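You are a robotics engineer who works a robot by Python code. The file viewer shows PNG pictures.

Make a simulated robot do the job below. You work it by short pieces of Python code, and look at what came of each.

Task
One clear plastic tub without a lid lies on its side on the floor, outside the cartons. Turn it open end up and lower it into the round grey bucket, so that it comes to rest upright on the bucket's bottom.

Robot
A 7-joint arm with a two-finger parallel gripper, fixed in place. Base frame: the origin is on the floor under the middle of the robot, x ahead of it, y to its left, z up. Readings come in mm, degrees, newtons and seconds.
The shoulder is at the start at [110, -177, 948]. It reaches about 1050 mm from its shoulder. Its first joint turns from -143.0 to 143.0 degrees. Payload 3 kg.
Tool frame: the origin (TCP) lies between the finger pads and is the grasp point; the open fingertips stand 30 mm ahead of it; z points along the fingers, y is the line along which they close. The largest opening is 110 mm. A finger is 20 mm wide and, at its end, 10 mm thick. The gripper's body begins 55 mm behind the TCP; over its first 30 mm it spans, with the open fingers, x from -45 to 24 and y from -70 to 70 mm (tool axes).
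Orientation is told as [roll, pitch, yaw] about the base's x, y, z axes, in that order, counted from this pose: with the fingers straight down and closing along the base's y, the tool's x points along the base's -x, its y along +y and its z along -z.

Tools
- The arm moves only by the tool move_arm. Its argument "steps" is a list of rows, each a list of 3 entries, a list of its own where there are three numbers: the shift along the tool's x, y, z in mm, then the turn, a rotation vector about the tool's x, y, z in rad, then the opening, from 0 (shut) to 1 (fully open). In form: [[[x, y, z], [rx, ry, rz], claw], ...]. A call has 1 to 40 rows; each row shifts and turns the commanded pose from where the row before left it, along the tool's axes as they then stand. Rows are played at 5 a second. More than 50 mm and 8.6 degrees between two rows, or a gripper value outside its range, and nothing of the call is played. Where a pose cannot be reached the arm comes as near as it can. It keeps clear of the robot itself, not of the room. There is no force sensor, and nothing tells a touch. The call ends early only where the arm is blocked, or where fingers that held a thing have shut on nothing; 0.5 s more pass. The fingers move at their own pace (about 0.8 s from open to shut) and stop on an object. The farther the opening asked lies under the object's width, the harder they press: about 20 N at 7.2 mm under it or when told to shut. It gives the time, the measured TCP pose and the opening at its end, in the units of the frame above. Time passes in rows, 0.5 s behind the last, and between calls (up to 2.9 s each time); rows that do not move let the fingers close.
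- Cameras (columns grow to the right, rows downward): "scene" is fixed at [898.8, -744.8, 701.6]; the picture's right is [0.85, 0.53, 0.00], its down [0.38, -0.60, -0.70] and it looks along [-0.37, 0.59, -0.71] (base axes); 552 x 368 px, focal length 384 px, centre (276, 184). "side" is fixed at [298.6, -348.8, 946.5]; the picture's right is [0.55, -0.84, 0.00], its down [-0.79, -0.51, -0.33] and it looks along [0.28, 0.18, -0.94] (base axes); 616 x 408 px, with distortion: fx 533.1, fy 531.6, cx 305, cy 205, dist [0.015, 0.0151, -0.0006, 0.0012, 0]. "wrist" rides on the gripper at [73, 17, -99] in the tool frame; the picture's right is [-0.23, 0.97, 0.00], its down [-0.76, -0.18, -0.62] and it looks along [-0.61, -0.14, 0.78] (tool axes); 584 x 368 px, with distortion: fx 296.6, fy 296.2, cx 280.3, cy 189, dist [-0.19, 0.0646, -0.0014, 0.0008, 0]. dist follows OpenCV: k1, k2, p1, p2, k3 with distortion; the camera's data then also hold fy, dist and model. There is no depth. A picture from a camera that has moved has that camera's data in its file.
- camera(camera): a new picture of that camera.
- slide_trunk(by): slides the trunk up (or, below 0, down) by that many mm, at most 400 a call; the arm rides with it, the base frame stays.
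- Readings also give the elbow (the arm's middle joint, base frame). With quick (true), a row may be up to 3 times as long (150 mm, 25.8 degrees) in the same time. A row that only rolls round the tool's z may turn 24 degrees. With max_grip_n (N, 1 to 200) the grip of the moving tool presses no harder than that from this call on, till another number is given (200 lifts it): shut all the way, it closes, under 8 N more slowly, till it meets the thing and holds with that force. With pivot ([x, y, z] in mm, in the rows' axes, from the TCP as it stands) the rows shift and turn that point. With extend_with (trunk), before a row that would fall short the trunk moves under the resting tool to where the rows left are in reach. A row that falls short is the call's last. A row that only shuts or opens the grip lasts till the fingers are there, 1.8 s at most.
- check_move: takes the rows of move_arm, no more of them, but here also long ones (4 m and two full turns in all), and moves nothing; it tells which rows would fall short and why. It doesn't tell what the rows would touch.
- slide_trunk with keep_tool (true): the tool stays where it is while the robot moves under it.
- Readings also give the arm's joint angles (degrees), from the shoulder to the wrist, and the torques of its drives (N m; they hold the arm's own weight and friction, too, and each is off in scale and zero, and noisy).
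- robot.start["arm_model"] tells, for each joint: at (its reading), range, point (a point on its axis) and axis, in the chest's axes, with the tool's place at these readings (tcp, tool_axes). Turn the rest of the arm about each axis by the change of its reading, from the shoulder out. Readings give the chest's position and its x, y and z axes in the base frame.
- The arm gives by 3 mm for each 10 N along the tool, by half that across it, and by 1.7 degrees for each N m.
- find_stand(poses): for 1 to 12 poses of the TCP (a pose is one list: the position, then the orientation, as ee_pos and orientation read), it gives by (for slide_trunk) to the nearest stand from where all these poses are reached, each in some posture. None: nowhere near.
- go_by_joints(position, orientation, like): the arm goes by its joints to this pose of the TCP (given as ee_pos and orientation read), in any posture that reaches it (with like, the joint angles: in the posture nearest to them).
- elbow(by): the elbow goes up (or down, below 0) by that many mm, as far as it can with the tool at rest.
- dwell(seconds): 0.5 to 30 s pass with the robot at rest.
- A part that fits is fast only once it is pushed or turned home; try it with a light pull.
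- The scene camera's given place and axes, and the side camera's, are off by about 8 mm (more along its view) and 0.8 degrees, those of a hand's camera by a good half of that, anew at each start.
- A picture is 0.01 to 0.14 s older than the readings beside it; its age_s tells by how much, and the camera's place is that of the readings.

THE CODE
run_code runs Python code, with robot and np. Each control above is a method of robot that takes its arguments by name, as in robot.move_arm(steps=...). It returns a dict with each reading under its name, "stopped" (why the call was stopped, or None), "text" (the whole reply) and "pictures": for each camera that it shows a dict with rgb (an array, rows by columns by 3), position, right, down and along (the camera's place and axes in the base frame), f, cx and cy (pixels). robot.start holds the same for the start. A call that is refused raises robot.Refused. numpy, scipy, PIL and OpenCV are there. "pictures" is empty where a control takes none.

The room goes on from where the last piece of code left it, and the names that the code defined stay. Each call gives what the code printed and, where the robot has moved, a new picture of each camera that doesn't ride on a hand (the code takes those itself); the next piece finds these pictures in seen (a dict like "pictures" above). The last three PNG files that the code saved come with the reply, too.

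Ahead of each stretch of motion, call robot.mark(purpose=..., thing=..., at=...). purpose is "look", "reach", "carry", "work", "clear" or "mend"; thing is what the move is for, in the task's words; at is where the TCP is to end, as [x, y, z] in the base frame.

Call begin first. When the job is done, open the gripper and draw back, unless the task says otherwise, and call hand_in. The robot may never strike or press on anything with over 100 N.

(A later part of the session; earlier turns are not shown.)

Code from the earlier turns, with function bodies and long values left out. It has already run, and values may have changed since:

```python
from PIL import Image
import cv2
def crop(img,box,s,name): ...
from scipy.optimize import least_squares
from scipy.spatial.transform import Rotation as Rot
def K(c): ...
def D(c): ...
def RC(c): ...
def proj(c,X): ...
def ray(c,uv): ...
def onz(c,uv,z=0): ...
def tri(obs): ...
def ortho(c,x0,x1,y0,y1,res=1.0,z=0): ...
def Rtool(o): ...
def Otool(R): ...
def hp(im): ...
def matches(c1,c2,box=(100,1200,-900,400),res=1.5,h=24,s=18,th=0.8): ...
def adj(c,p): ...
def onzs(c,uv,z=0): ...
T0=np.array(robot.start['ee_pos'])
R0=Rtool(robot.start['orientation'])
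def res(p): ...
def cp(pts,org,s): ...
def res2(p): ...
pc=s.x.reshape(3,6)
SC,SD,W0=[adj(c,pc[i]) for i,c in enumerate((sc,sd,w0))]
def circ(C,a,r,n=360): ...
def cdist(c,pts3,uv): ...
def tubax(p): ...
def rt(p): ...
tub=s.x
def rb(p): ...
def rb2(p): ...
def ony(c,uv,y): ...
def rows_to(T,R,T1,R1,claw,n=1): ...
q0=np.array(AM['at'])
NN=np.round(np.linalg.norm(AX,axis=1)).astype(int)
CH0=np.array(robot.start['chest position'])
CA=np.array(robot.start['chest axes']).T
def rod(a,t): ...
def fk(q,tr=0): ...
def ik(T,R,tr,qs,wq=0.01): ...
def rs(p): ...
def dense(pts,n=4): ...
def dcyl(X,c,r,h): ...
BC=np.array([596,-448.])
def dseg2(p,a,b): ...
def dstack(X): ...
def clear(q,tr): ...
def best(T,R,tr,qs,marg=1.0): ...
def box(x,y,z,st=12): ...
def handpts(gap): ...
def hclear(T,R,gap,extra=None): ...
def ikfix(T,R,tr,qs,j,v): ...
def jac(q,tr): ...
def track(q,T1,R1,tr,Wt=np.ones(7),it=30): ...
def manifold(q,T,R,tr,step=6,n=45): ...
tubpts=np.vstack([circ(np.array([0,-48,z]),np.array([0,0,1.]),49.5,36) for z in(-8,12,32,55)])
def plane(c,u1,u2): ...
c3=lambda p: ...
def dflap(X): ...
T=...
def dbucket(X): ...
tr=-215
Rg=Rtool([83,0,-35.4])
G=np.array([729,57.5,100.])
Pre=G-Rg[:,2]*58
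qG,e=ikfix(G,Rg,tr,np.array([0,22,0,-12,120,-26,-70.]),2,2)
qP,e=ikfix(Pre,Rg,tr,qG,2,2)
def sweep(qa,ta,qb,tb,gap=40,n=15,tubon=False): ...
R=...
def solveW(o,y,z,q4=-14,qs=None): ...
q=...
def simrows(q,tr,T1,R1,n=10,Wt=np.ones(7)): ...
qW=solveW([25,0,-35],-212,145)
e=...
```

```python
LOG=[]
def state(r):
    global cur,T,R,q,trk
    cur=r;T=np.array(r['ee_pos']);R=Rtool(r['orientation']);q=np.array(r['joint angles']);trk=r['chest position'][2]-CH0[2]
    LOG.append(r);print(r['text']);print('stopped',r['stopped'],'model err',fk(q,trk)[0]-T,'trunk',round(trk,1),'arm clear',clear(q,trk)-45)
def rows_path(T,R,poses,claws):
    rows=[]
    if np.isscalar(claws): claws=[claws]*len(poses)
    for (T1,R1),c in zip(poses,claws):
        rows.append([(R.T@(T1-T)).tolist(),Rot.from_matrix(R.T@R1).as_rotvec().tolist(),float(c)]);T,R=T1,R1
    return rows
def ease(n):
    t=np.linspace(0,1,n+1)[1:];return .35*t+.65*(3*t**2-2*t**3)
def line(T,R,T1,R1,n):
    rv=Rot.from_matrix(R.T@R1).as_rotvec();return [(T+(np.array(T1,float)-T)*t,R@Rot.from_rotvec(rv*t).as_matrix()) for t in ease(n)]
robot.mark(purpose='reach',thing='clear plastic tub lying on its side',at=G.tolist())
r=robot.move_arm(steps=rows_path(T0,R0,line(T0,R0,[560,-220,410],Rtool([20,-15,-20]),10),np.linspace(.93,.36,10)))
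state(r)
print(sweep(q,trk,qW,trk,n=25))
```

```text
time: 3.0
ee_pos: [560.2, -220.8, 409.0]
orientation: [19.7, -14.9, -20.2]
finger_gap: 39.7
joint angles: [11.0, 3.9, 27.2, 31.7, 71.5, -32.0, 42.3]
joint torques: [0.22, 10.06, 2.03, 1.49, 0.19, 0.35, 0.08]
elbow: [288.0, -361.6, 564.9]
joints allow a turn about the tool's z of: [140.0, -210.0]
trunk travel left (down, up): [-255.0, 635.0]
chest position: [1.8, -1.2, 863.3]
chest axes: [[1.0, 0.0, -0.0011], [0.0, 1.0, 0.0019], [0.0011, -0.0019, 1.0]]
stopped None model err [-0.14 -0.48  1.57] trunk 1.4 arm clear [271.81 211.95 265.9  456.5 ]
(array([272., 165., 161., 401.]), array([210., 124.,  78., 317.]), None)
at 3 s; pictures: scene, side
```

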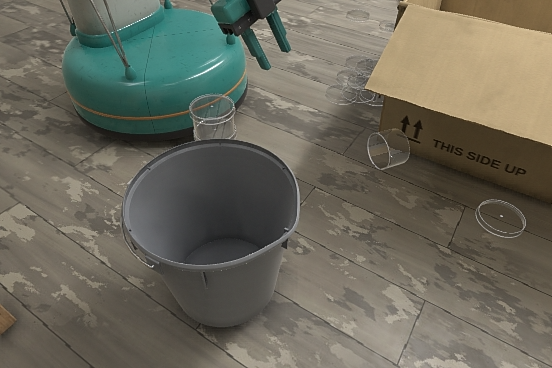

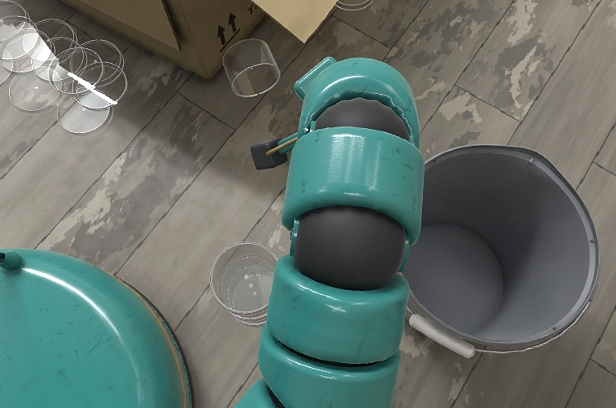

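```python
def overlay(name,c,img,curves,s=3,box=None):
    im=Image.fromarray(img)
    if box is None: box=(0,0,im.width,im.height)
    im=im.crop(box);im=np.array(im.resize((im.width*s,im.height*s),Image.BICUBIC))
    for X,col in curves:
        for p in (proj(c,X)-box[:2]+.5)*s-.5:
            if np.abs(p).max()<1e4: cv2.circle(im,(int(round(p[0])),int(round(p[1]))),1,col,-1)
    Image.fromarray(im).save(name)
pts=fk(q,trk)[2]
cur_c=[(circ((pts[i]+pts[i+1])/2,pts[i+1]-pts[i],45,60),(255,0,0)) for i in range(9,14)]
overlay('a.png',SD,seen['side']['rgb'],cur_c+[(T+box((24,95),(-8,42),(-122,-78),25)@R.T,(255,255,0))],2)
WP=[]
def wrist():
    c=robot.camera(camera='wrist')['pictures']['wrist'];WP.append((c,T.copy(),R.copy(),cur['finger_gap']));return adj(c,pc[2])
def tubcurves(p): return [(circ(p[:3],tubax(p),p[5],40),(255,0,0)),(circ(p[:3]-tubax(p)*p[7],tubax(p),p[6],40),(0,255,0))]
w1=wrist();overlay('b.png',w1,w1['rgb'],tubcurves(tub),2)
```

```text
at 3 s; pictures: a.png, b.png
```

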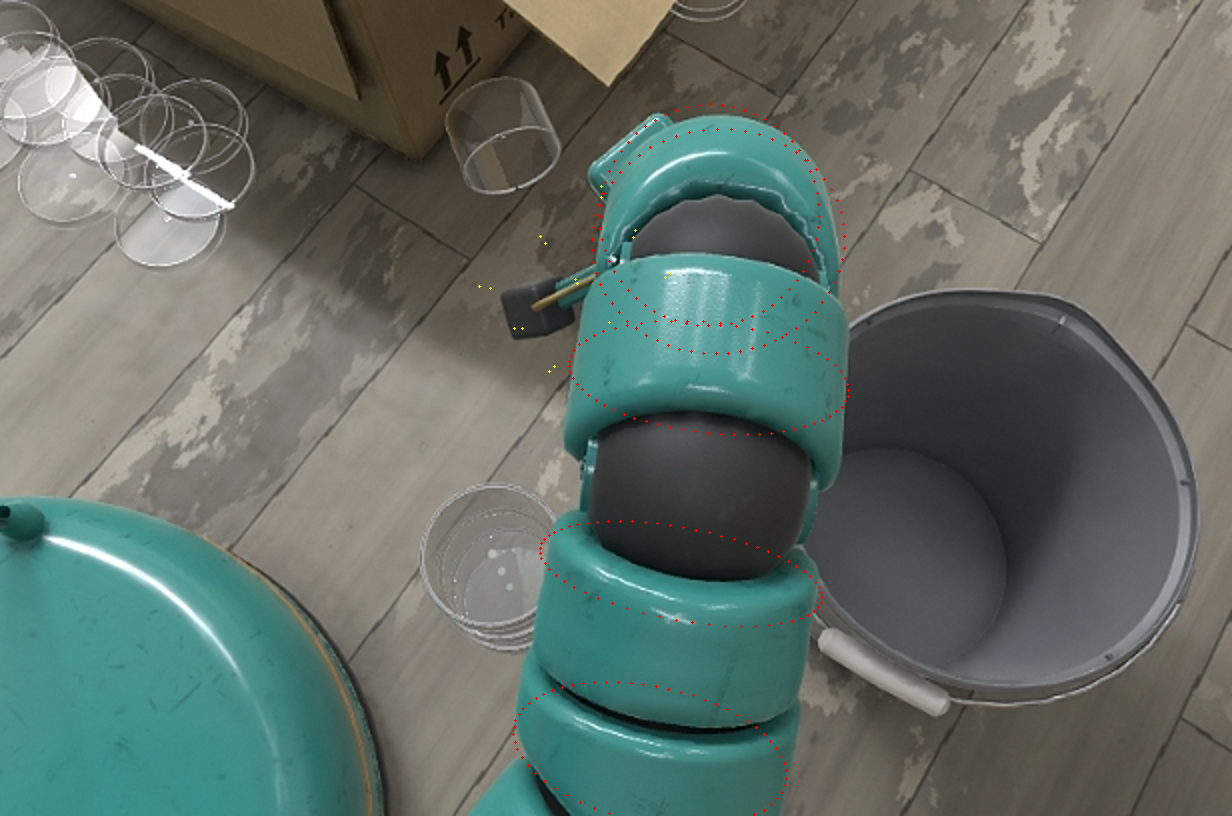

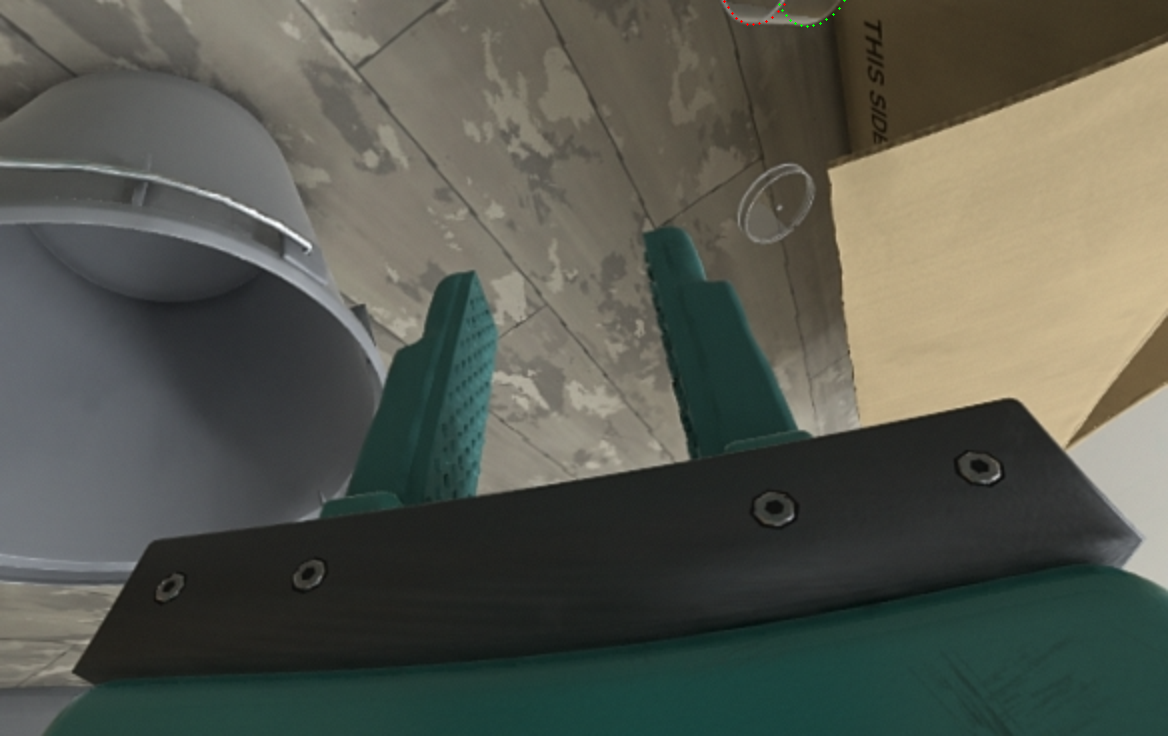

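```python
print('flap corner',tri([(SC,c3([1096,264])),(SD,c3([912,129])),(w1,cp([829,166],(0,0),2))]))
tr=-210
qW=solveW([25,0,-35],-212,145,q4=-12);TW,RW,_=fk(qW,0)
print(qW,TW,sweep(q,trk,qW,trk,n=25),sweep(qW,0,qW,tr,n=25))
print([fk(q+(qW-q)*t)[0].round().tolist() for t in np.linspace(0,1,7)])
r=robot.go_by_joints(position=TW.tolist(),orientation=Otool(RW).tolist(),like=qW.tolist())
state(r)
print(sweep(q,trk,q,tr,n=25))
w2=wrist();overlay('b.png',w2,w2['rgb'],tubcurves(tub),2)
```

```text
flap corner (array([696.43, -78.46, 294.07]), [array([-0.51,  0.7 ]), array([-1.03, -0.12]), array([0.58, 1.63])])
[  6.24  31.48   2.   -12.    35.22 -13.69  -1.12] [ 774.88 -180.84  355.  ] (array([272., 164., 157., 398.]), array([210., 123.,  75., 313.]), None) (array([272.,  70.,  89., 191.]), array([235.,  60.,  41., 103.]), None)
[[560.0, -221.0, 409.0], [678.0, -324.0, 449.0], [755.0, -396.0, 450.0], [809.0, -406.0, 420.0], [838.0, -351.0, 383.0], [830.0, -261.0, 360.0], [775.0, -181.0, 355.0]]
time: 9.5
ee_pos: [775.7, -181.3, 355.0]
orientation: [25.2, -0.1, -34.9]
finger_gap: 39.7
joint angles: [2.7, 31.6, 4.8, -12.1, 34.9, -13.8, -2.9]
joint torques: [-0.26, 17.66, -0.36, 2.56, 0.44, -0.1, 0.08]
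elbow: [572.8, -245.7, 729.5]
trunk travel left (down, up): [-255.0, 635.0]
chest position: [2.4, -2.3, 862.8]
chest axes: [[1.0, 0.0, -0.0024], [0.0, 1.0, 0.0016], [0.0024, -0.0016, 1.0]]
stopped None model err [-0.82 -0.9   2.65] trunk 0.9 arm clear [356.5  190.53 158.95 403.13]
(array([271.,  70.,  91., 192.]), array([234.,  59.,  42., 104.]), None)
at 10 s; pictures: scene, side, b.png
```

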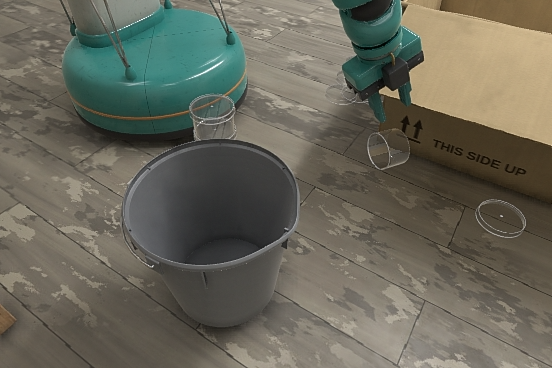

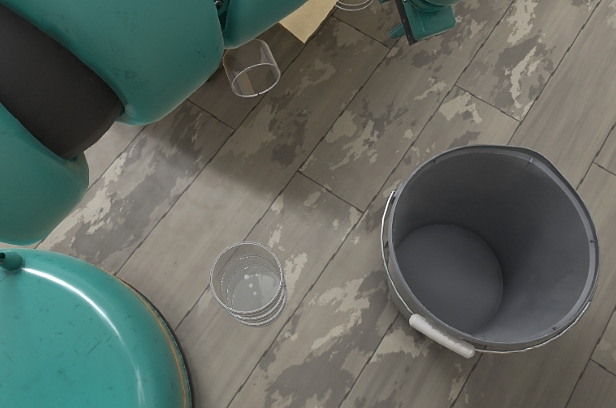

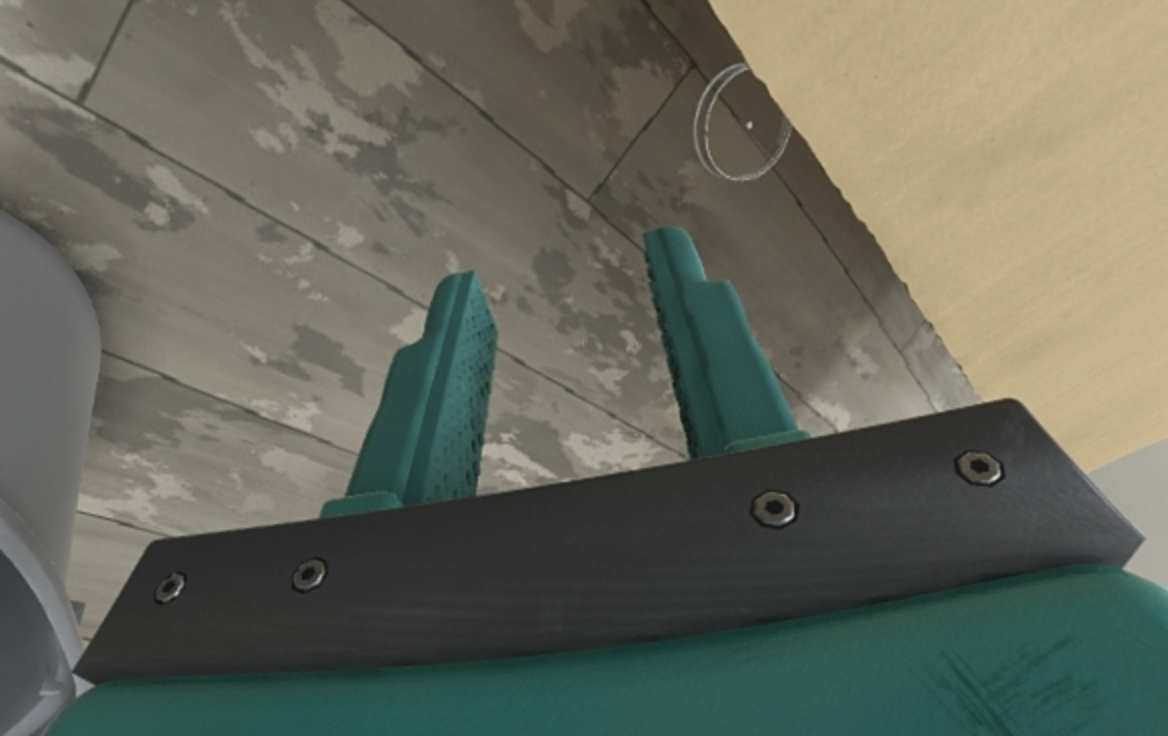

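```python
r=robot.slide_trunk(by=-210)
state(r)
w3=wrist();overlay('b.png',w3,w3['rgb'],tubcurves(tub),2)
```

```text
time: 12.8
ee_pos: [774.8, -180.4, 145.8]
orientation: [25.2, 0.0, -34.9]
finger_gap: 39.7
joint angles: [5.6, 31.7, 2.6, -12.3, 35.7, -13.5, -2.3]
joint torques: [-0.27, 18.49, -0.05, 3.05, 0.42, -0.11, 0.09]
elbow: [573.7, -246.4, 520.4]
trunk travel left (down, up): [-45.0, 845.0]
chest position: [1.6, -1.2, 653.3]
chest axes: [[1.0, 0.0, -0.0024], [0.0, 1.0, 0.0016], [0.0024, -0.0016, 1.0]]
stopped None model err [-0.02 -1.69  2.73] trunk -208.6 arm clear [271.59  70.43 102.15 194.01]
at 13 s; pictures: scene, side, b.png
```

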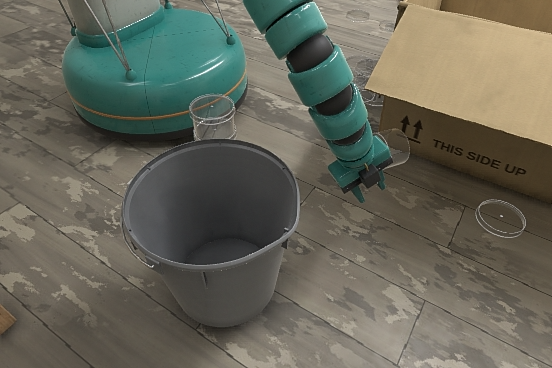

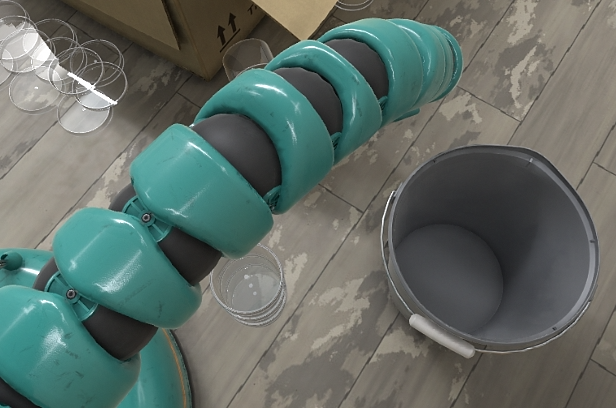

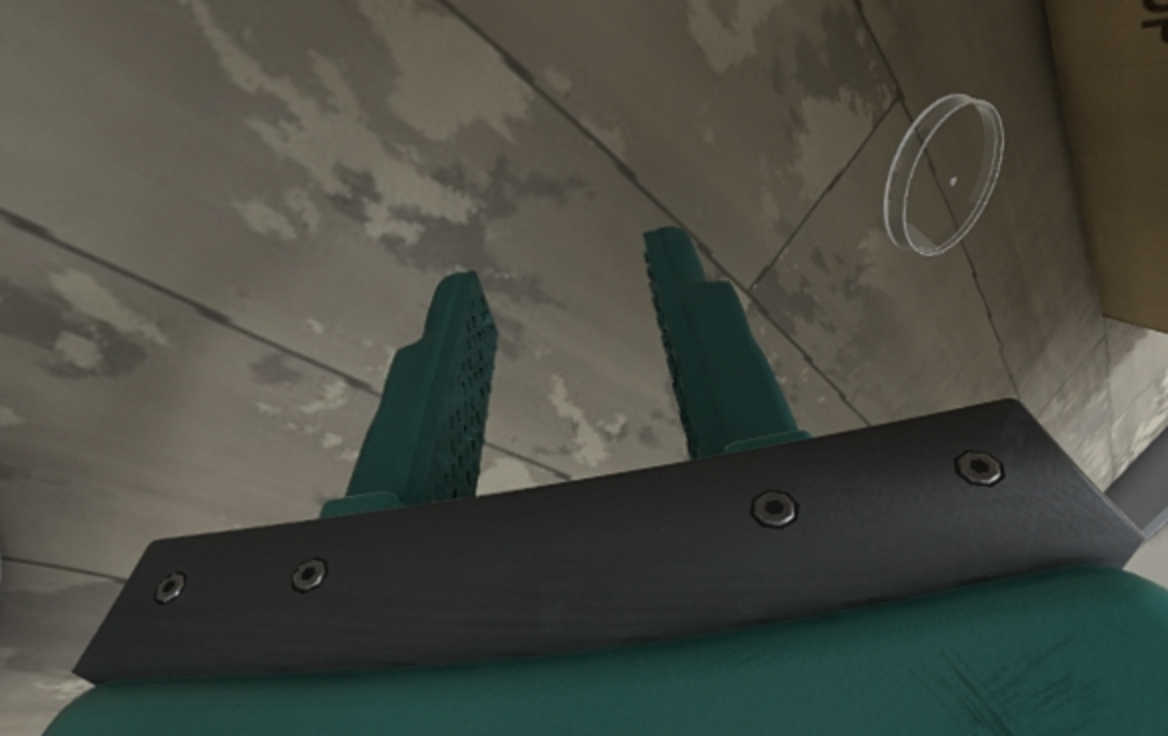

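```python
def setchest(r):
    global CA,CHn
    CA=np.array(r['chest axes']).T
setchest(cur);print(fk(q,trk)[0]-T)
Rg=Rtool([82,0,-35.4]);G=np.array([729,57.5,101.]);Pre=G-Rg[:,2]*60
qG,e=ikfix(G,Rg,trk,qG,2,2);print(qG,e,clear(qG,trk)-45)
qP,e=ikfix(Pre,Rg,trk,qP,2,2);print(qP,e,clear(qP,trk)-45)
def tubsurf(p): return np.vstack([circ(p[:3]-tubax(p)*p[7]*t,tubax(p),p[5],60) for t in np.linspace(0,1,8)])
from scipy.spatial import cKDTree
kt=cKDTree(tubsurf(tub))
qs0=q.copy()
def scoop(t):
    qq=qs0+(qP-qs0)*t+np.sin(np.pi*t)*np.array([-1.5,.5,0,0,0,0,0]);return qq
for t in np.linspace(0,1,11):
    qq=scoop(t);T_,R_,_=fk(qq,trk);print(round(t,1),T_.round(),Otool(R_).round(),(clear(qq,trk)-45).round(),hclear(T_,R_,40).round(),round(kt.query(T_+handpts(40)@R_.T)[0].min()))
for t in(.7,1):
    qq=scoop(t);T_,R_,_=fk(qq,trk)
    for q3 in(-25,-15,-8,0,8,15,25):
        x,e=ikfix(T_,R_,trk,qq,2,q3);print(t,x.round(),round(e),(clear(x,trk)-45).round())
```

```text
[-1.04 -1.59  1.12]
[ -5.66  21.55   2.   -10.07 122.38 -23.1  -68.45] 2.966457745395938e-12 [ 57.98  96.76 129.41  69.92]
[  1.47  24.25   2.   -15.44 118.41 -25.9  -79.73] 7.392718754469253e-13 [ 46.81  53.52 136.45  78.27]
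0.0 [ 774. -182.  147.] [ 25.  -0. -35.] [271.  70. 103. 192.] [234.  64.  61. 104.] 180
0.1 [ 753. -140.  134.] [ 30.   5. -31.] [250.  70.  83. 176.] [216.  91.  52.  90.] 133
0.2 [ 734. -100.  127.] [ 36.   8. -28.] [233.  70.  69. 162.] [201. 117.  37.  80.] 95
0.3 [718. -64. 123.] [ 42.  10. -24.] [215.  67.  60. 151.] [191. 137.  31.  76.] 68
0.4 [706. -33. 122.] [ 49.  12. -22.] [196.  63.  57. 141.] [183. 160.  35.  74.] 49
0.5 [697.  -8. 123.] [ 56.  11. -20.] [174.  60.  61. 132.] [178. 184.  45.  75.] 37
0.6 [692.  10. 123.] [ 63.  10. -20.] [150.  56.  72. 123.] [176. 206.  55.  77.] 32
0.7 [690.  21. 123.] [ 69.   9. -22.] [126.  52.  87. 114.] [175. 219.  65.  70.] 24
0.8 [690.  24. 121.] [ 74.   6. -25.] [100.  48. 104. 103.] [174. 225.  76.  62.] 18
0.9 [692.  20. 117.] [ 79.   3. -30.] [ 74.  48. 121.  91.] [174. 222.  89.  54.] 20
1.0 [695.   9. 109.] [ 82.   0. -35.] [ 47.  54. 136.  78.] [173. 208. 103.  46.] 28
0.7 [ 54.  14. -25.   0.  41. -20. -12.] 2 [ 58.  38.  86. 115.]
0.7 [ 29.  25. -15. -11.  92. -19. -49.] 0 [118.  40.  87. 114.]
0.7 [ 17.  26.  -8. -14.  96. -20. -55.] 0 [124.  46.  87. 114.]
0.7 [  5.  27.   0. -14.  94. -22. -57.] 0 [126.  50.  87. 114.]
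0.7 [ -7.  27.   8. -14.  91. -23. -55.] 0 [125.  54.  87. 114.]
0.7 [-18.  26.  15. -13.  89. -24. -52.] 0 [122.  57.  87. 114.]
0.7 [-39.  22.  25.  -9.  95. -27. -39.] 0 [104.  62.  87. 114.]
1 [ 65.   8. -25.   1.  50. -18. -38.] 3 [-25.  72. 135.  80.]
1 [ 32.  22. -15. -12. 115. -21. -78.] 0 [ 38.  45. 136.  78.]
1 [ 18.  23.  -8. -14. 119. -23. -81.] 0 [ 45.  48. 136.  78.]
1 [  5.  24.   0. -15. 119. -26. -80.] 0 [ 47.  52. 136.  78.]
1 [ -9.  24.   8. -15. 117. -27. -77.] 0 [ 45.  58. 136.  78.]
1 [-21.  23.  15. -14. 117. -28. -72.] 0 [ 40.  66. 136.  78.]
1 [-48.  18.  25. -10. 132. -29. -54.] 0 [ 15.  83. 136.  78.]
at 13 s; pictures: none, as the robot has not moved
```

```python
def scoop(t): return qs0+(qP-qs0)*t+np.sin(np.pi*t)*np.array([-.5,.5,0,0,0,0,0])
poses=[fk(scoop(.72*t),trk)[:2] for t in ease(11)]
rows=rows_path(T,R,poses,.36)
print([round(np.linalg.norm(x[0])) for x in rows],[round(np.degrees(np.linalg.norm(x[1])),1) for x in rows])
ck=robot.check_move(steps=rows);print(ck['text'])
if 'every row' in ck['text']:
    r=robot.move_arm(steps=rows);state(r);print(scoop(.72))
    w4=wrist();overlay('b.png',w4,w4['rgb'],tubcurves(tub),2)
```

```text
[15, 24, 29, 31, 30, 27, 22, 16, 11, 6, 3] [np.float64(2.3), np.float64(3.9), np.float64(5.0), np.float64(5.7), np.float64(6.0), np.float64(6.0), np.float64(5.8), np.float64(5.3), np.float64(4.5), np.float64(3.5), np.float64(2.3)]
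every row is in reach
time: 15.8
ee_pos: [692.4, 14.8, 120.7]
orientation: [69.7, 8.4, -23.1]
finger_gap: 39.7
joint angles: [-3.9, 26.6, 6.3, -14.5, 93.5, -23.0, -57.5]
joint torques: [0.25, 16.67, 0.02, 2.3, 0.68, -0.91, 0.02]
elbow: [528.5, -204.7, 401.9]
joints allow a turn about the tool's z of: [230.0, -170.0]
trunk travel left (down, up): [-45.0, 845.0]
chest position: [1.4, -1.0, 653.3]
chest axes: [[1.0, 0.0, -0.0022], [0.0, 1.0, 0.0013], [0.0022, -0.0013, 1.0]]
stopped None model err [-3.17 -0.62 -1.71] trunk -208.6 arm clear [118.26  46.72  94.88 108.71]
[  2.24  26.72   2.17 -14.56  95.25 -22.43 -58.05]
at 16 s; pictures: scene, side, b.png
```

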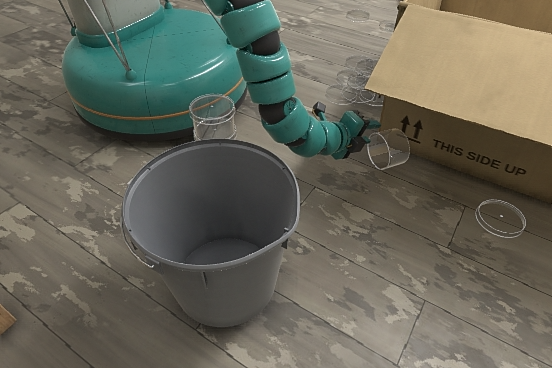

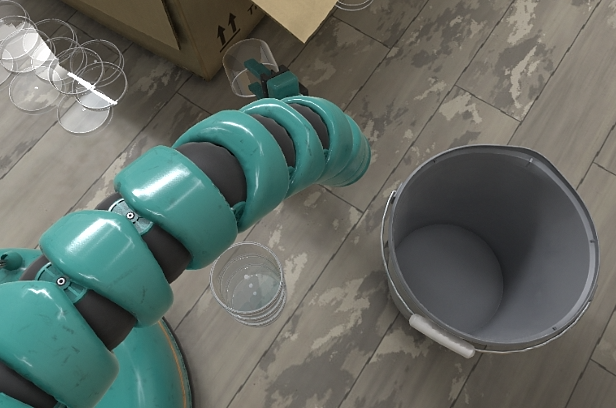

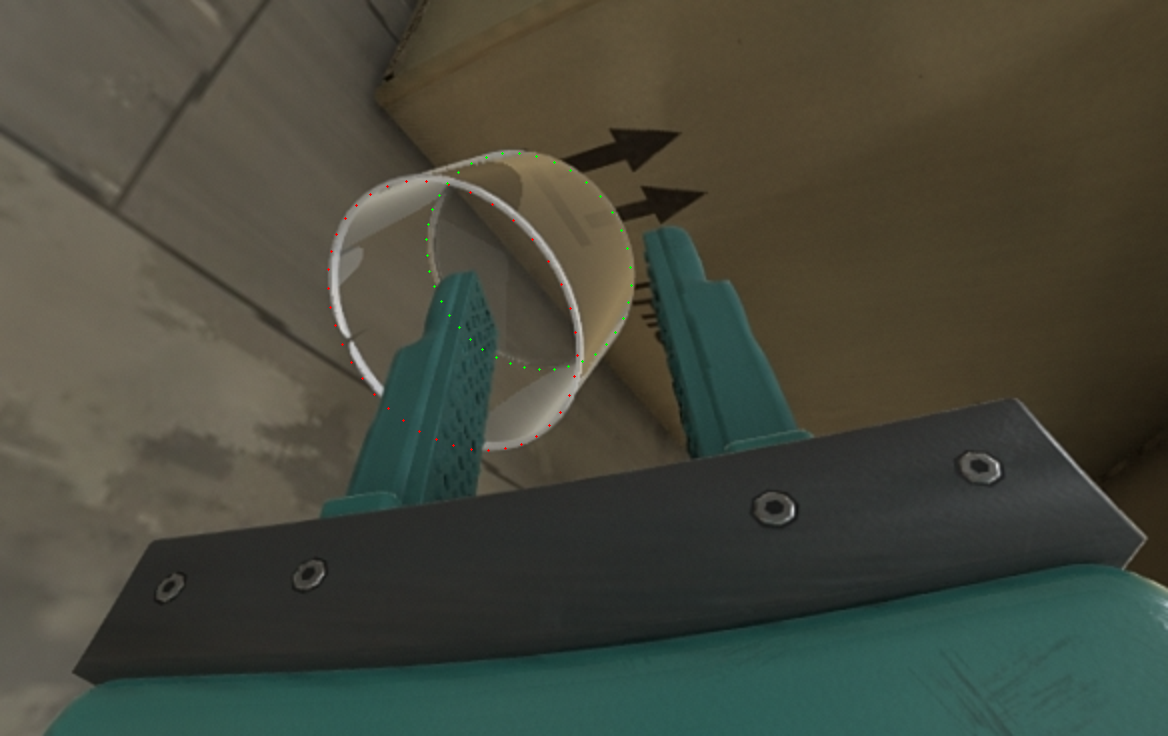

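```python
Tc,Rc=poses[-1]
crop(w4['rgb'],(155,65,335,235),6,'a.png')
from scipy.ndimage import map_coordinates
def ridge(c,X,rad=4):
    g=c['rgb'][:,:,2].astype(float);p=proj(c,X);out=[]
    for i in range(len(p)-1):
        t=p[i+1]-p[i-1 if i else -2];t/=np.linalg.norm(t);n=np.array([t[1],-t[0]])
        s=np.linspace(-rad,rad,33);v=map_coordinates(g,[p[i,1]+s*n[1],p[i,0]+s*n[0]],order=1)
        b=max(v[0],v[-1])
        if v.max()-b<35: continue
        m=v>(v.max()+b)/2;out.append((p[i]+n*s[m].mean(),m.sum()*rad/16))
    return np.array([o[0] for o in out]),np.array([o[1] for o in out])
rim_w,wd=ridge(w4,circ(tub[:3],tubax(tub),tub[5],60));print(len(rim_w),wd)
def rt2(p): return np.r_[rt(p),cdist(w4,circ(p[:3],tubax(p),p[5]),rim_w)*.5]
s=least_squares(rt2,tub,loss='soft_l1');tub2=s.x;print(tub2,np.degrees(tub2[3:5]),np.std(s.fun))
s=least_squares(lambda p:np.r_[cdist(w4,circ(p[:3],tubax(p),48.7),rim_w)],tub[:5]);print(s.x,np.degrees(s.x[3:5]),np.std(s.fun))
overlay('b.png',w4,w4['rgb'],[(T+np.array([[x,y,30] for x in(-10,10) for y in(-30,-20,20,30)])@R.T,(255,255,0))],5,(180,90,380,200))
```

```text
16 [3.75 3.5  2.75 2.75 2.25 2.   2.25 2.25 2.   1.75 1.25 1.5  1.5  2.5
 3.   3.5 ]
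[723.9   50.5   49.79  -2.2    0.03  49.3   47.34  62.13] [-125.95    1.67] 0.28900944399818634
[733.52  61.51  46.22  -2.16  -0.1 ] [-123.97   -5.47] 0.11111100901686295
at 16 s; pictures: a.png, b.png
```

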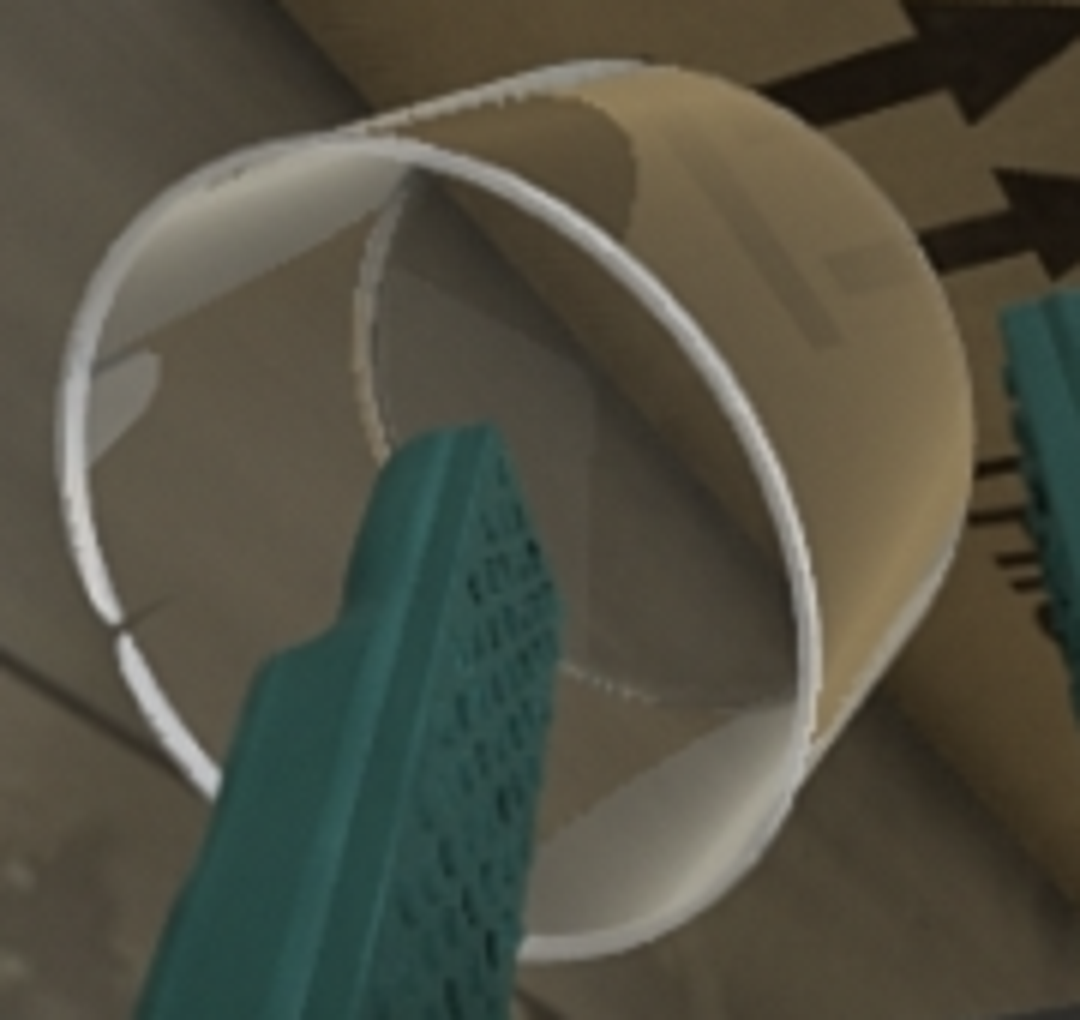

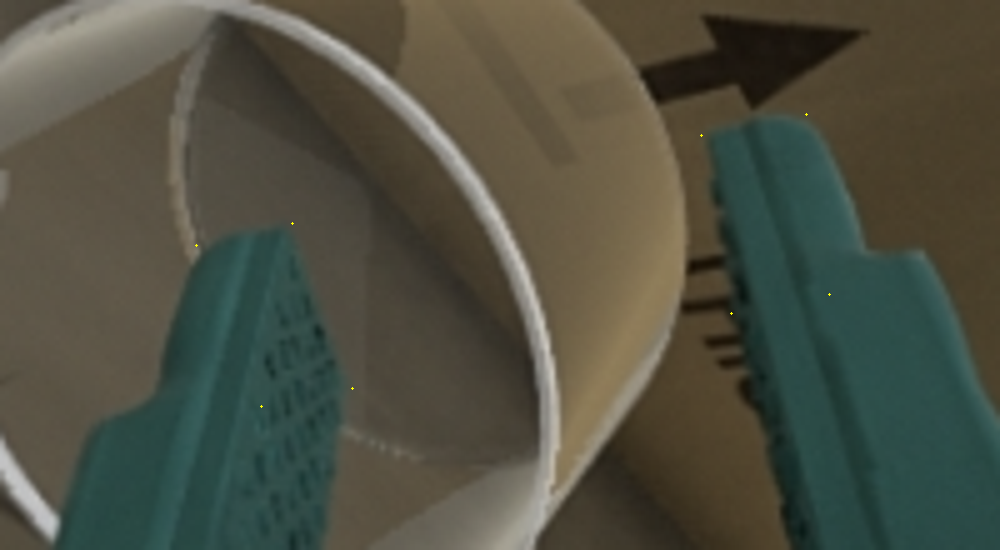

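```python
rim_w=cp([(75,400),(90,300),(150,215),(240,163),(370,145),(480,175),(580,235),(680,330),(750,435),(795,550),(812,680),(790,780),(725,878),(640,932),(550,947),(205,780),(150,700),(100,590),(77,500)],(155,65),6)
bot_w=cp([(640,62),(750,90),(850,170),(925,270),(970,400),(960,520)],(155,65),6)
def rt2(p): return np.r_[rt(p),cdist(w4,circ(p[:3],tubax(p),p[5]),rim_w)*.5,cdist(w4,circ(p[:3]-tubax(p)*p[7],tubax(p),p[6]),bot_w)*.5]
s=least_squares(rt2,tub,loss='soft_l1');tub2=s.x;print(tub2,np.degrees(tub2[3:5]),np.std(s.fun))
kt=cKDTree(np.vstack([circ(tub2[:3]-tubax(tub2)*tub2[7]*t,tubax(tub2),tub2[5]+(tub2[6]-tub2[5])*t,120) for t in np.linspace(0,1,20)]))
yaw=np.degrees(tub2[3])+90
Rg=Rtool([82,0,yaw]);hd=np.array([*Rg[:2,2],0]);hd/=np.linalg.norm(hd)
G=tub2[:3]+hd*11.4;G[2]=102.7;print(G,yaw)
C1=G-Rg[:,2]*48
rv=Rot.from_matrix(Rc.T@Rg).as_rotvec()
poses=[]
for t in ease(11):
    k=min(1,t/.7);k=1-(1-k)**1.5
    poses.append(((1-t)**2*Tc+2*t*(1-t)*C1+t*t*G,Rc@Rot.from_rotvec(rv*k).as_matrix()))
qq=q.copy()
for T_,R_ in poses:
    qq,e=track(qq,T_,R_,trk);print(T_.round(),qq.round(),round(e,1),(clear(qq,trk)-45).round(),hclear(T_,R_,40).round(),round(kt.query(T_+handpts(40)@R_.T)[0].min()))
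rows=rows_path(T,R,poses,.36);print(robot.check_move(steps=rows)['text'],Tc-T,Otool(Rc))
```

```text
[724.22  51.05  49.68  -2.19   0.02  48.84  47.37  61.44] [-125.33    0.97] 0.41503613420536
[730.82  60.35 102.7 ] -35.33306819036929
[694.  15. 122.] [ -5.  26.   7. -15.  96. -23. -60.] 0.0 [114.  47.  96. 109.] [173. 215.  70.  66.] 26
[695.  17. 120.] [ -6.  26.   7. -15. 100. -24. -63.] 0.0 [103.  48. 102. 104.] [174. 217.  74.  63.] 23
[698.  19. 117.] [ -7.  26.   8. -15. 104. -24. -66.] 0.0 [ 91.  52. 109.  99.] [178. 222.  80.  59.] 20
[701.  22. 115.] [ -9.  25.   8. -15. 109. -25. -69.] 0.0 [ 78.  57. 116.  92.] [183. 228.  86.  55.] 15
[705.  27. 112.] [-10.  24.   8. -14. 114. -25. -71.] 0.0 [ 67.  65. 123.  86.] [190. 231.  88.  51.] 11
[710.  32. 110.] [-11.  24.   8. -14. 118. -26. -72.] 0.0 [ 59.  75. 129.  81.] [199. 236.  83.  47.] 11
[715.  39. 108.] [-11.  23.   7. -13. 121. -25. -72.] 0.0 [ 56.  83. 133.  77.] [208. 243.  77.  44.] 12
[720.  45. 106.] [-11.  23.   6. -12. 122. -25. -71.] 0.0 [ 57.  89. 134.  75.] [216. 251.  71.  42.] 13
[724.  51. 104.] [-11.  22.   6. -11. 123. -24. -69.] 0.0 [ 59.  94. 134.  73.] [224. 258.  64.  41.] 13
[728.  57. 103.] [-11.  22.   5. -10. 123. -24. -68.] 0.0 [ 59.  98. 130.  72.] [230. 264.  59.  40.] 13
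[731.  60. 103.] [-11.  22.   5. -10. 123. -24. -67.] 0.0 [ 60. 101. 126.  72.] [235. 268.  56.  39.] 13
every row is in reach [ 0.2  -0.41  2.24] [ 69.96   8.16 -23.13]
at 16 s; pictures: scene, side
```

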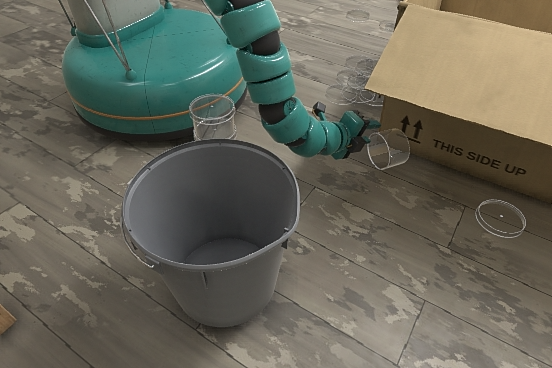

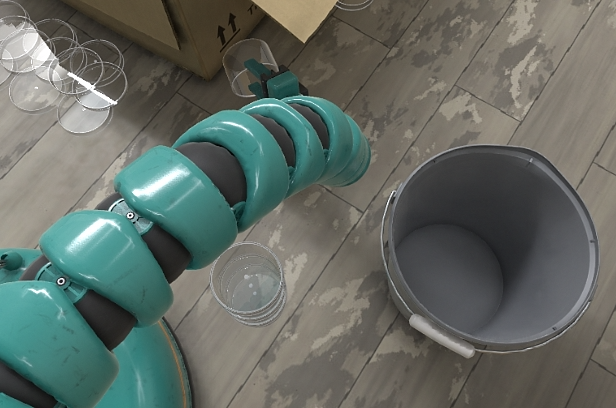

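```python
robot.mark(purpose='reach',thing='clear plastic tub lying on its side',at=G.tolist())
r=robot.move_arm(steps=rows);state(r)
w5=wrist();overlay('b.png',w5,w5['rgb'],tubcurves(tub2),2)
```

```text
time: 18.3
ee_pos: [732.0, 60.0, 104.2]
orientation: [82.0, -0.2, -35.3]
finger_gap: 39.7
joint angles: [-11.0, 21.6, 4.8, -10.1, 123.0, -23.7, -67.2]
joint torques: [-0.06, 16.13, 0.85, 4.71, 0.78, -0.87, 0.03]
elbow: [491.8, -150.2, 329.1]
joints allow a turn about the tool's z of: [240.0, -130.0]
trunk travel left (down, up): [-45.0, 845.0]
chest position: [1.3, -0.9, 653.3]
chest axes: [[1.0, 0.0, -0.0021], [0.0, 1.0, 0.0011], [0.0021, -0.0011, 1.0]]
stopped None model err [-1.92 -0.15 -0.22] trunk -208.6 arm clear [ 60.1  100.41 127.15  72.58]
at 18 s; pictures: scene, side, b.png
```

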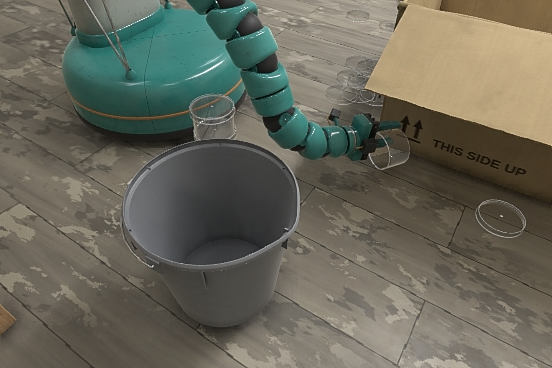

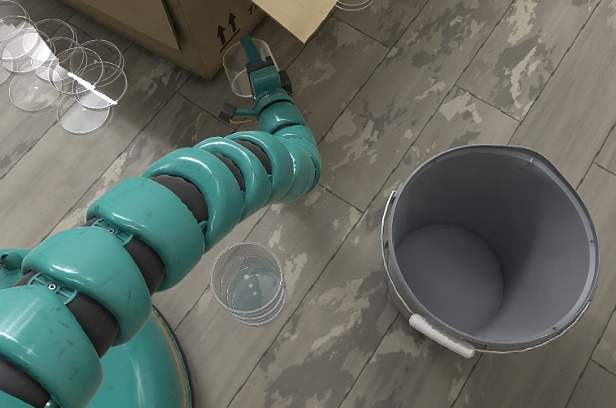

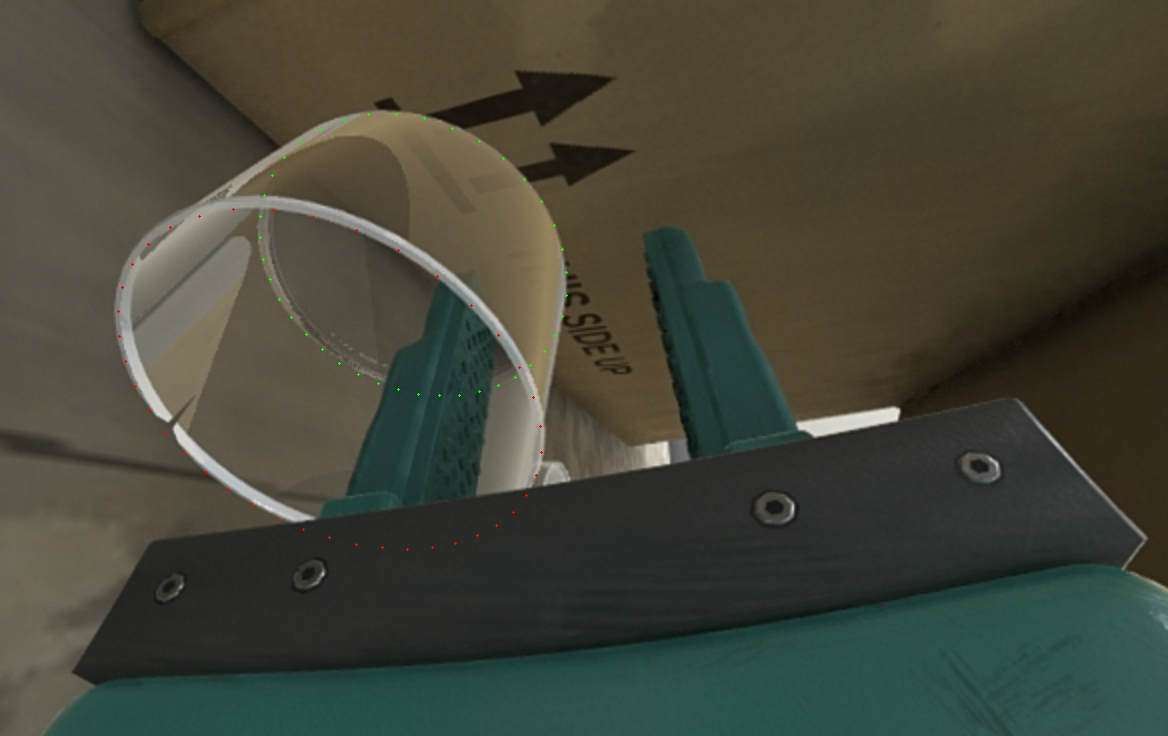

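```python
r=robot.move_arm(steps=[[[.5,-.5,.5],[0,0,0],.26],[[.5,-.5,.5],[0,0,0],.16],[[0,0,0],[0,0,0],0]]);state(r)
w6=wrist();overlay('b.png',w6,w6['rgb'],tubcurves(tub2),2)
```

```text
time: 19.9
ee_pos: [732.1, 61.9, 102.9]
orientation: [82.1, 0.2, -35.3]
finger_gap: 1.7
joint angles: [-10.9, 21.5, 4.7, -9.9, 123.2, -23.6, -66.8]
joint torques: [-0.12, 16.25, 0.25, 3.65, 0.66, -1.14, 0.05]
elbow: [488.5, -150.1, 326.3]
joints allow a turn about the tool's z of: [240.0, -130.0]
trunk travel left (down, up): [-45.0, 845.0]
chest position: [1.3, -0.9, 653.3]
chest axes: [[1.0, 0.0, -0.002], [0.0, 1.0, 0.001], [0.002, -0.001, 1.0]]
stopped None model err [-0.12 -2.11  1.56] trunk -208.6 arm clear [ 60.25 100.69 126.86  72.84]
at 20 s; pictures: scene, side, b.png
```

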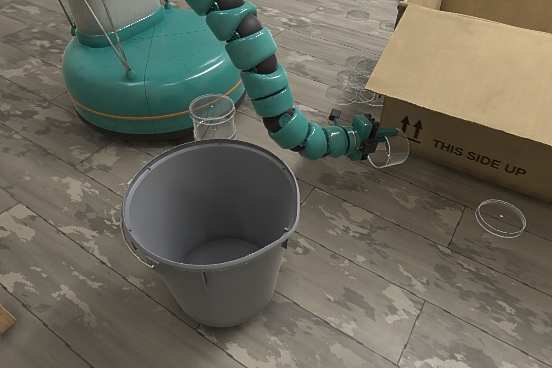

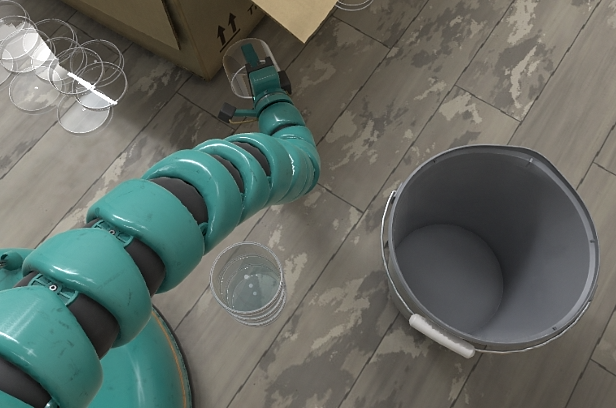

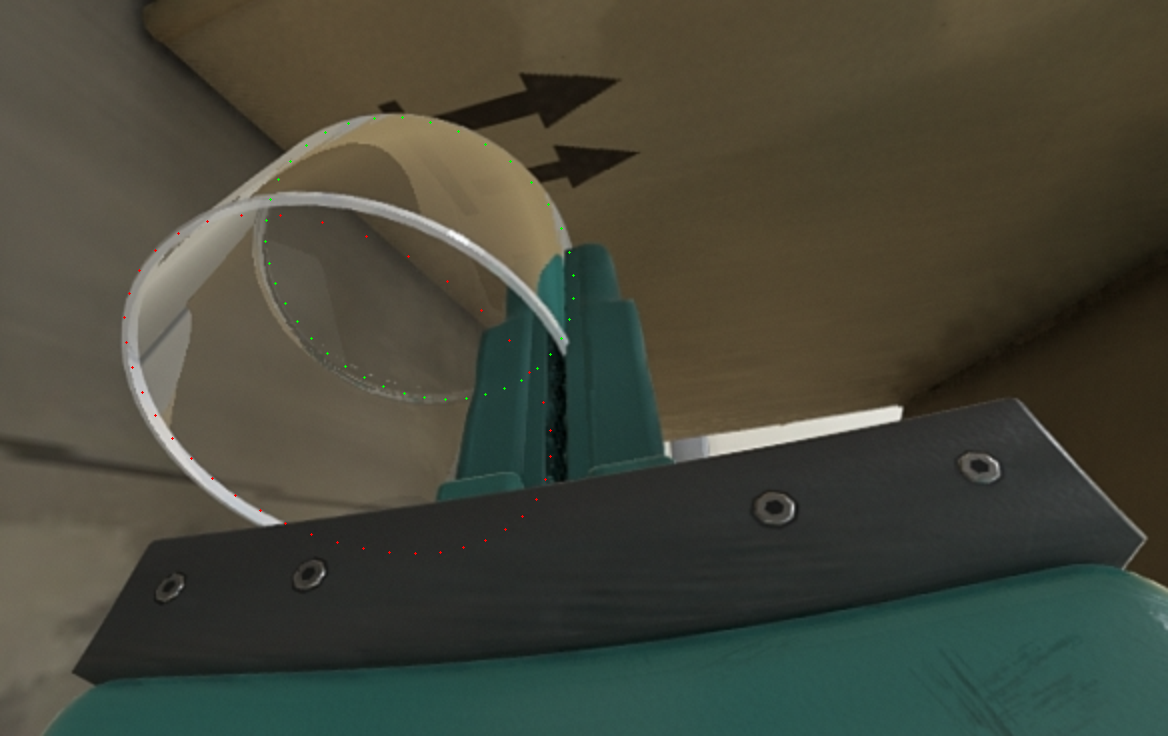

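```python
tr=trk
qW2=solveW([0,0,-35],-203,105,q4=-12,qs=np.array([3,32,2,-12,5,-14,10.]));print(qW2,fk(qW2,trk)[0],sweep(qW2,trk,qW2,80,gap=2,n=30,tubon=True))
qa=q.copy();Ta=T.copy();Ra=R.copy();off=T-fk(q,trk)[0]
TW2,RW2,_=fk(qW2,trk);zend=(TW2+tubpts@RW2.T)[:,2].min();z0=(T+tubpts@R.T)[:,2].min()
poses=[];qq=q.copy()
for t in ease(20):
    T_,R_,_=fk(qa+(qW2-qa)*t,trk);T_=T_+off*(1-t)
    zmin=z0+(zend-z0)*(1-(1-t)**3)
    # keep q3,q4 and orientation; set y and the tub's height over the floor
    R_=Ra@Rot.from_rotvec(Rot.from_matrix(Ra.T@RW2).as_rotvec()*t).as_matrix()
    zt=zmin-(tubpts@R_.T)[:,2].min();yt=Ta[1]+(TW2[1]-Ta[1])*t**1.5
    qi=qa+(qW2-qa)*t
    def f(x):
        a,b,_=fk(x,trk);a=a+off*(1-t);return np.r_[Rot.from_matrix(R_.T@b).as_rotvec()*300,a[1]-yt,a[2]-zt,(x[2]-qi[2])*5,(x[3]-qi[3]+2.5*np.sin(np.pi*t))*5]
    qq=least_squares(f,qq).x;T_=fk(qq,trk)[0]+off*(1-t);poses.append((T_,R_))
    print(T_.round(),Otool(R_).round(),qq.round(),(clear(qq,trk)-45).round(),hclear(T_,R_,2).round(),hclear(T_,R_,0,tubpts).round())
rows=rows_path(T,R,poses,0);print([round(np.linalg.norm(x[0])) for x in rows],max(np.degrees(np.linalg.norm(x[1])) for x in rows))
```

```text
[ -0.32  31.02   2.   -12.    -0.29 -14.98  31.53] [ 712.16 -203.    105.  ] (array([233.,  83.,  77., 160.]), array([198.,  52.,  47.,  75.]), array([205.,  32., 112.,  50.]))
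[741.  61. 107.] [ 80.   0. -35.] [-11.  22.   5. -10. 121. -23. -65.] [ 74.  99. 119.  81.] [243. 272.  57.  46.] [353. 389.  22.   2.]
[753.  59. 113.] [ 78.   0. -35.] [-10.  23.   5. -10. 119. -22. -64.] [ 91.  98. 101.  91.] [250. 275.  59.  55.] [358. 388.  26.   7.]
[764.  55. 120.] [ 75.   0. -35.] [-10.  24.   4. -11. 116. -21. -62.] [111.  98.  80. 103.] [257. 272.  62.  65.] [361. 384.  32.  12.]
[775.  48. 127.] [ 71.   0. -35.] [ -9.  25.   4. -11. 113. -19. -59.] [133. 102.  58. 117.] [264. 266.  65.  77.] [362. 377.  41.  17.]
[785.  40. 134.] [ 67.   0. -35.] [ -8.  26.   4. -12. 108. -18. -56.] [155. 108.  38. 130.] [269. 259.  52.  90.] [360. 366.  51.  23.]
[791.  30. 140.] [ 62.   0. -35.] [ -7.  27.   4. -12. 103. -16. -52.] [177. 114.  22. 143.] [272. 249.  40. 102.] [355. 352.  65.  28.]
[795.  17. 145.] [ 57.   0. -35.] [ -7.  28.   4. -13.  96. -15. -47.] [198. 121.  11. 155.] [272. 237.  28. 114.] [347. 335.  80.  33.]
[796.   3. 148.] [ 52.   0. -35.] [ -6.  29.   4. -13.  89. -14. -41.] [217. 128.   4. 166.] [270. 220.  18. 116.] [337. 315.  98.  37.]
[795. -14. 149.] [ 46.   0. -35.] [ -5.  30.   4. -13.  80. -13. -34.] [233. 133.   0. 174.] [266. 202.  11. 116.] [324. 293. 118.  41.]
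[791. -32. 149.] [ 41.   0. -35.] [ -5.  31.   3. -13.  70. -12. -25.] [246. 138.   1. 180.] [261. 185.   5. 115.] [310. 269. 140.  44.]
[785. -51. 147.] [ 36.   0. -35.] [ -4.  31.   3. -14.  59. -11. -16.] [256. 141.   5. 184.] [256. 168.   5. 113.] [295. 244. 143.  46.]
[778. -71. 144.] [ 30.   0. -35.] [ -4.  32.   3. -14.  49. -11.  -7.] [262. 141.  12. 186.] [250. 151.   8. 110.] [280. 218. 144.  47.]
[769. -91. 140.] [ 25.   0. -35.] [ -3.  32.   3. -13.  38. -11.   2.] [265. 137.  21. 186.] [245. 135.  13. 105.] [265. 192. 149.  49.]
[ 760. -112.  134.] [ 20.   0. -35.] [ -3.  32.   3. -13.  29. -12.  10.] [262. 131.  31. 184.] [239. 119.  19. 100.] [252. 167. 156.  49.]
[ 751. -132.  129.] [ 16.   0. -35.] [ -2.  32.   3. -13.  21. -12.  16.] [257. 123.  42. 180.] [231. 105.  28.  95.] [240. 143. 166.  50.]
[ 741. -150.  123.] [ 11.  -0. -35.] [ -2.  32.   2. -13.  15. -13.  21.] [251. 114.  52. 176.] [223.  92.  40.  90.] [230. 121. 177.  50.]
[ 732. -167.  117.] [  8.  -0. -35.] [ -1.  32.   2. -13.   9. -14.  25.] [246. 105.  60. 172.] [215.  81.  52.  85.] [221. 101. 188.  50.]
[ 724. -182.  112.] [  4.  -0. -35.] [ -1.  31.   2. -12.   5. -14.  28.] [240.  96.  68. 167.] [208.  71.  64.  81.] [214.  85. 199.  50.]
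[ 717. -194.  108.] [  2.  -0. -35.] [ -1.  31.   2. -12.   2. -15.  30.] [236.  89.  73. 163.] [202.  63.  74.  78.] [209.  71. 208.  50.]
[ 712. -203.  105.] [ -0.   0. -35.] [ -0.  31.   2. -12.  -0. -15.  32.] [233.  83.  77. 160.] [198.  58.  81.  75.] [205.  61. 215.  50.]
[10, 13, 14, 14, 14, 14, 14, 15, 17, 18, 20, 22, 23, 23, 23, 22, 20, 18, 14, 11] 5.425861400623042
at 20 s; pictures: none, as the robot has not moved
```

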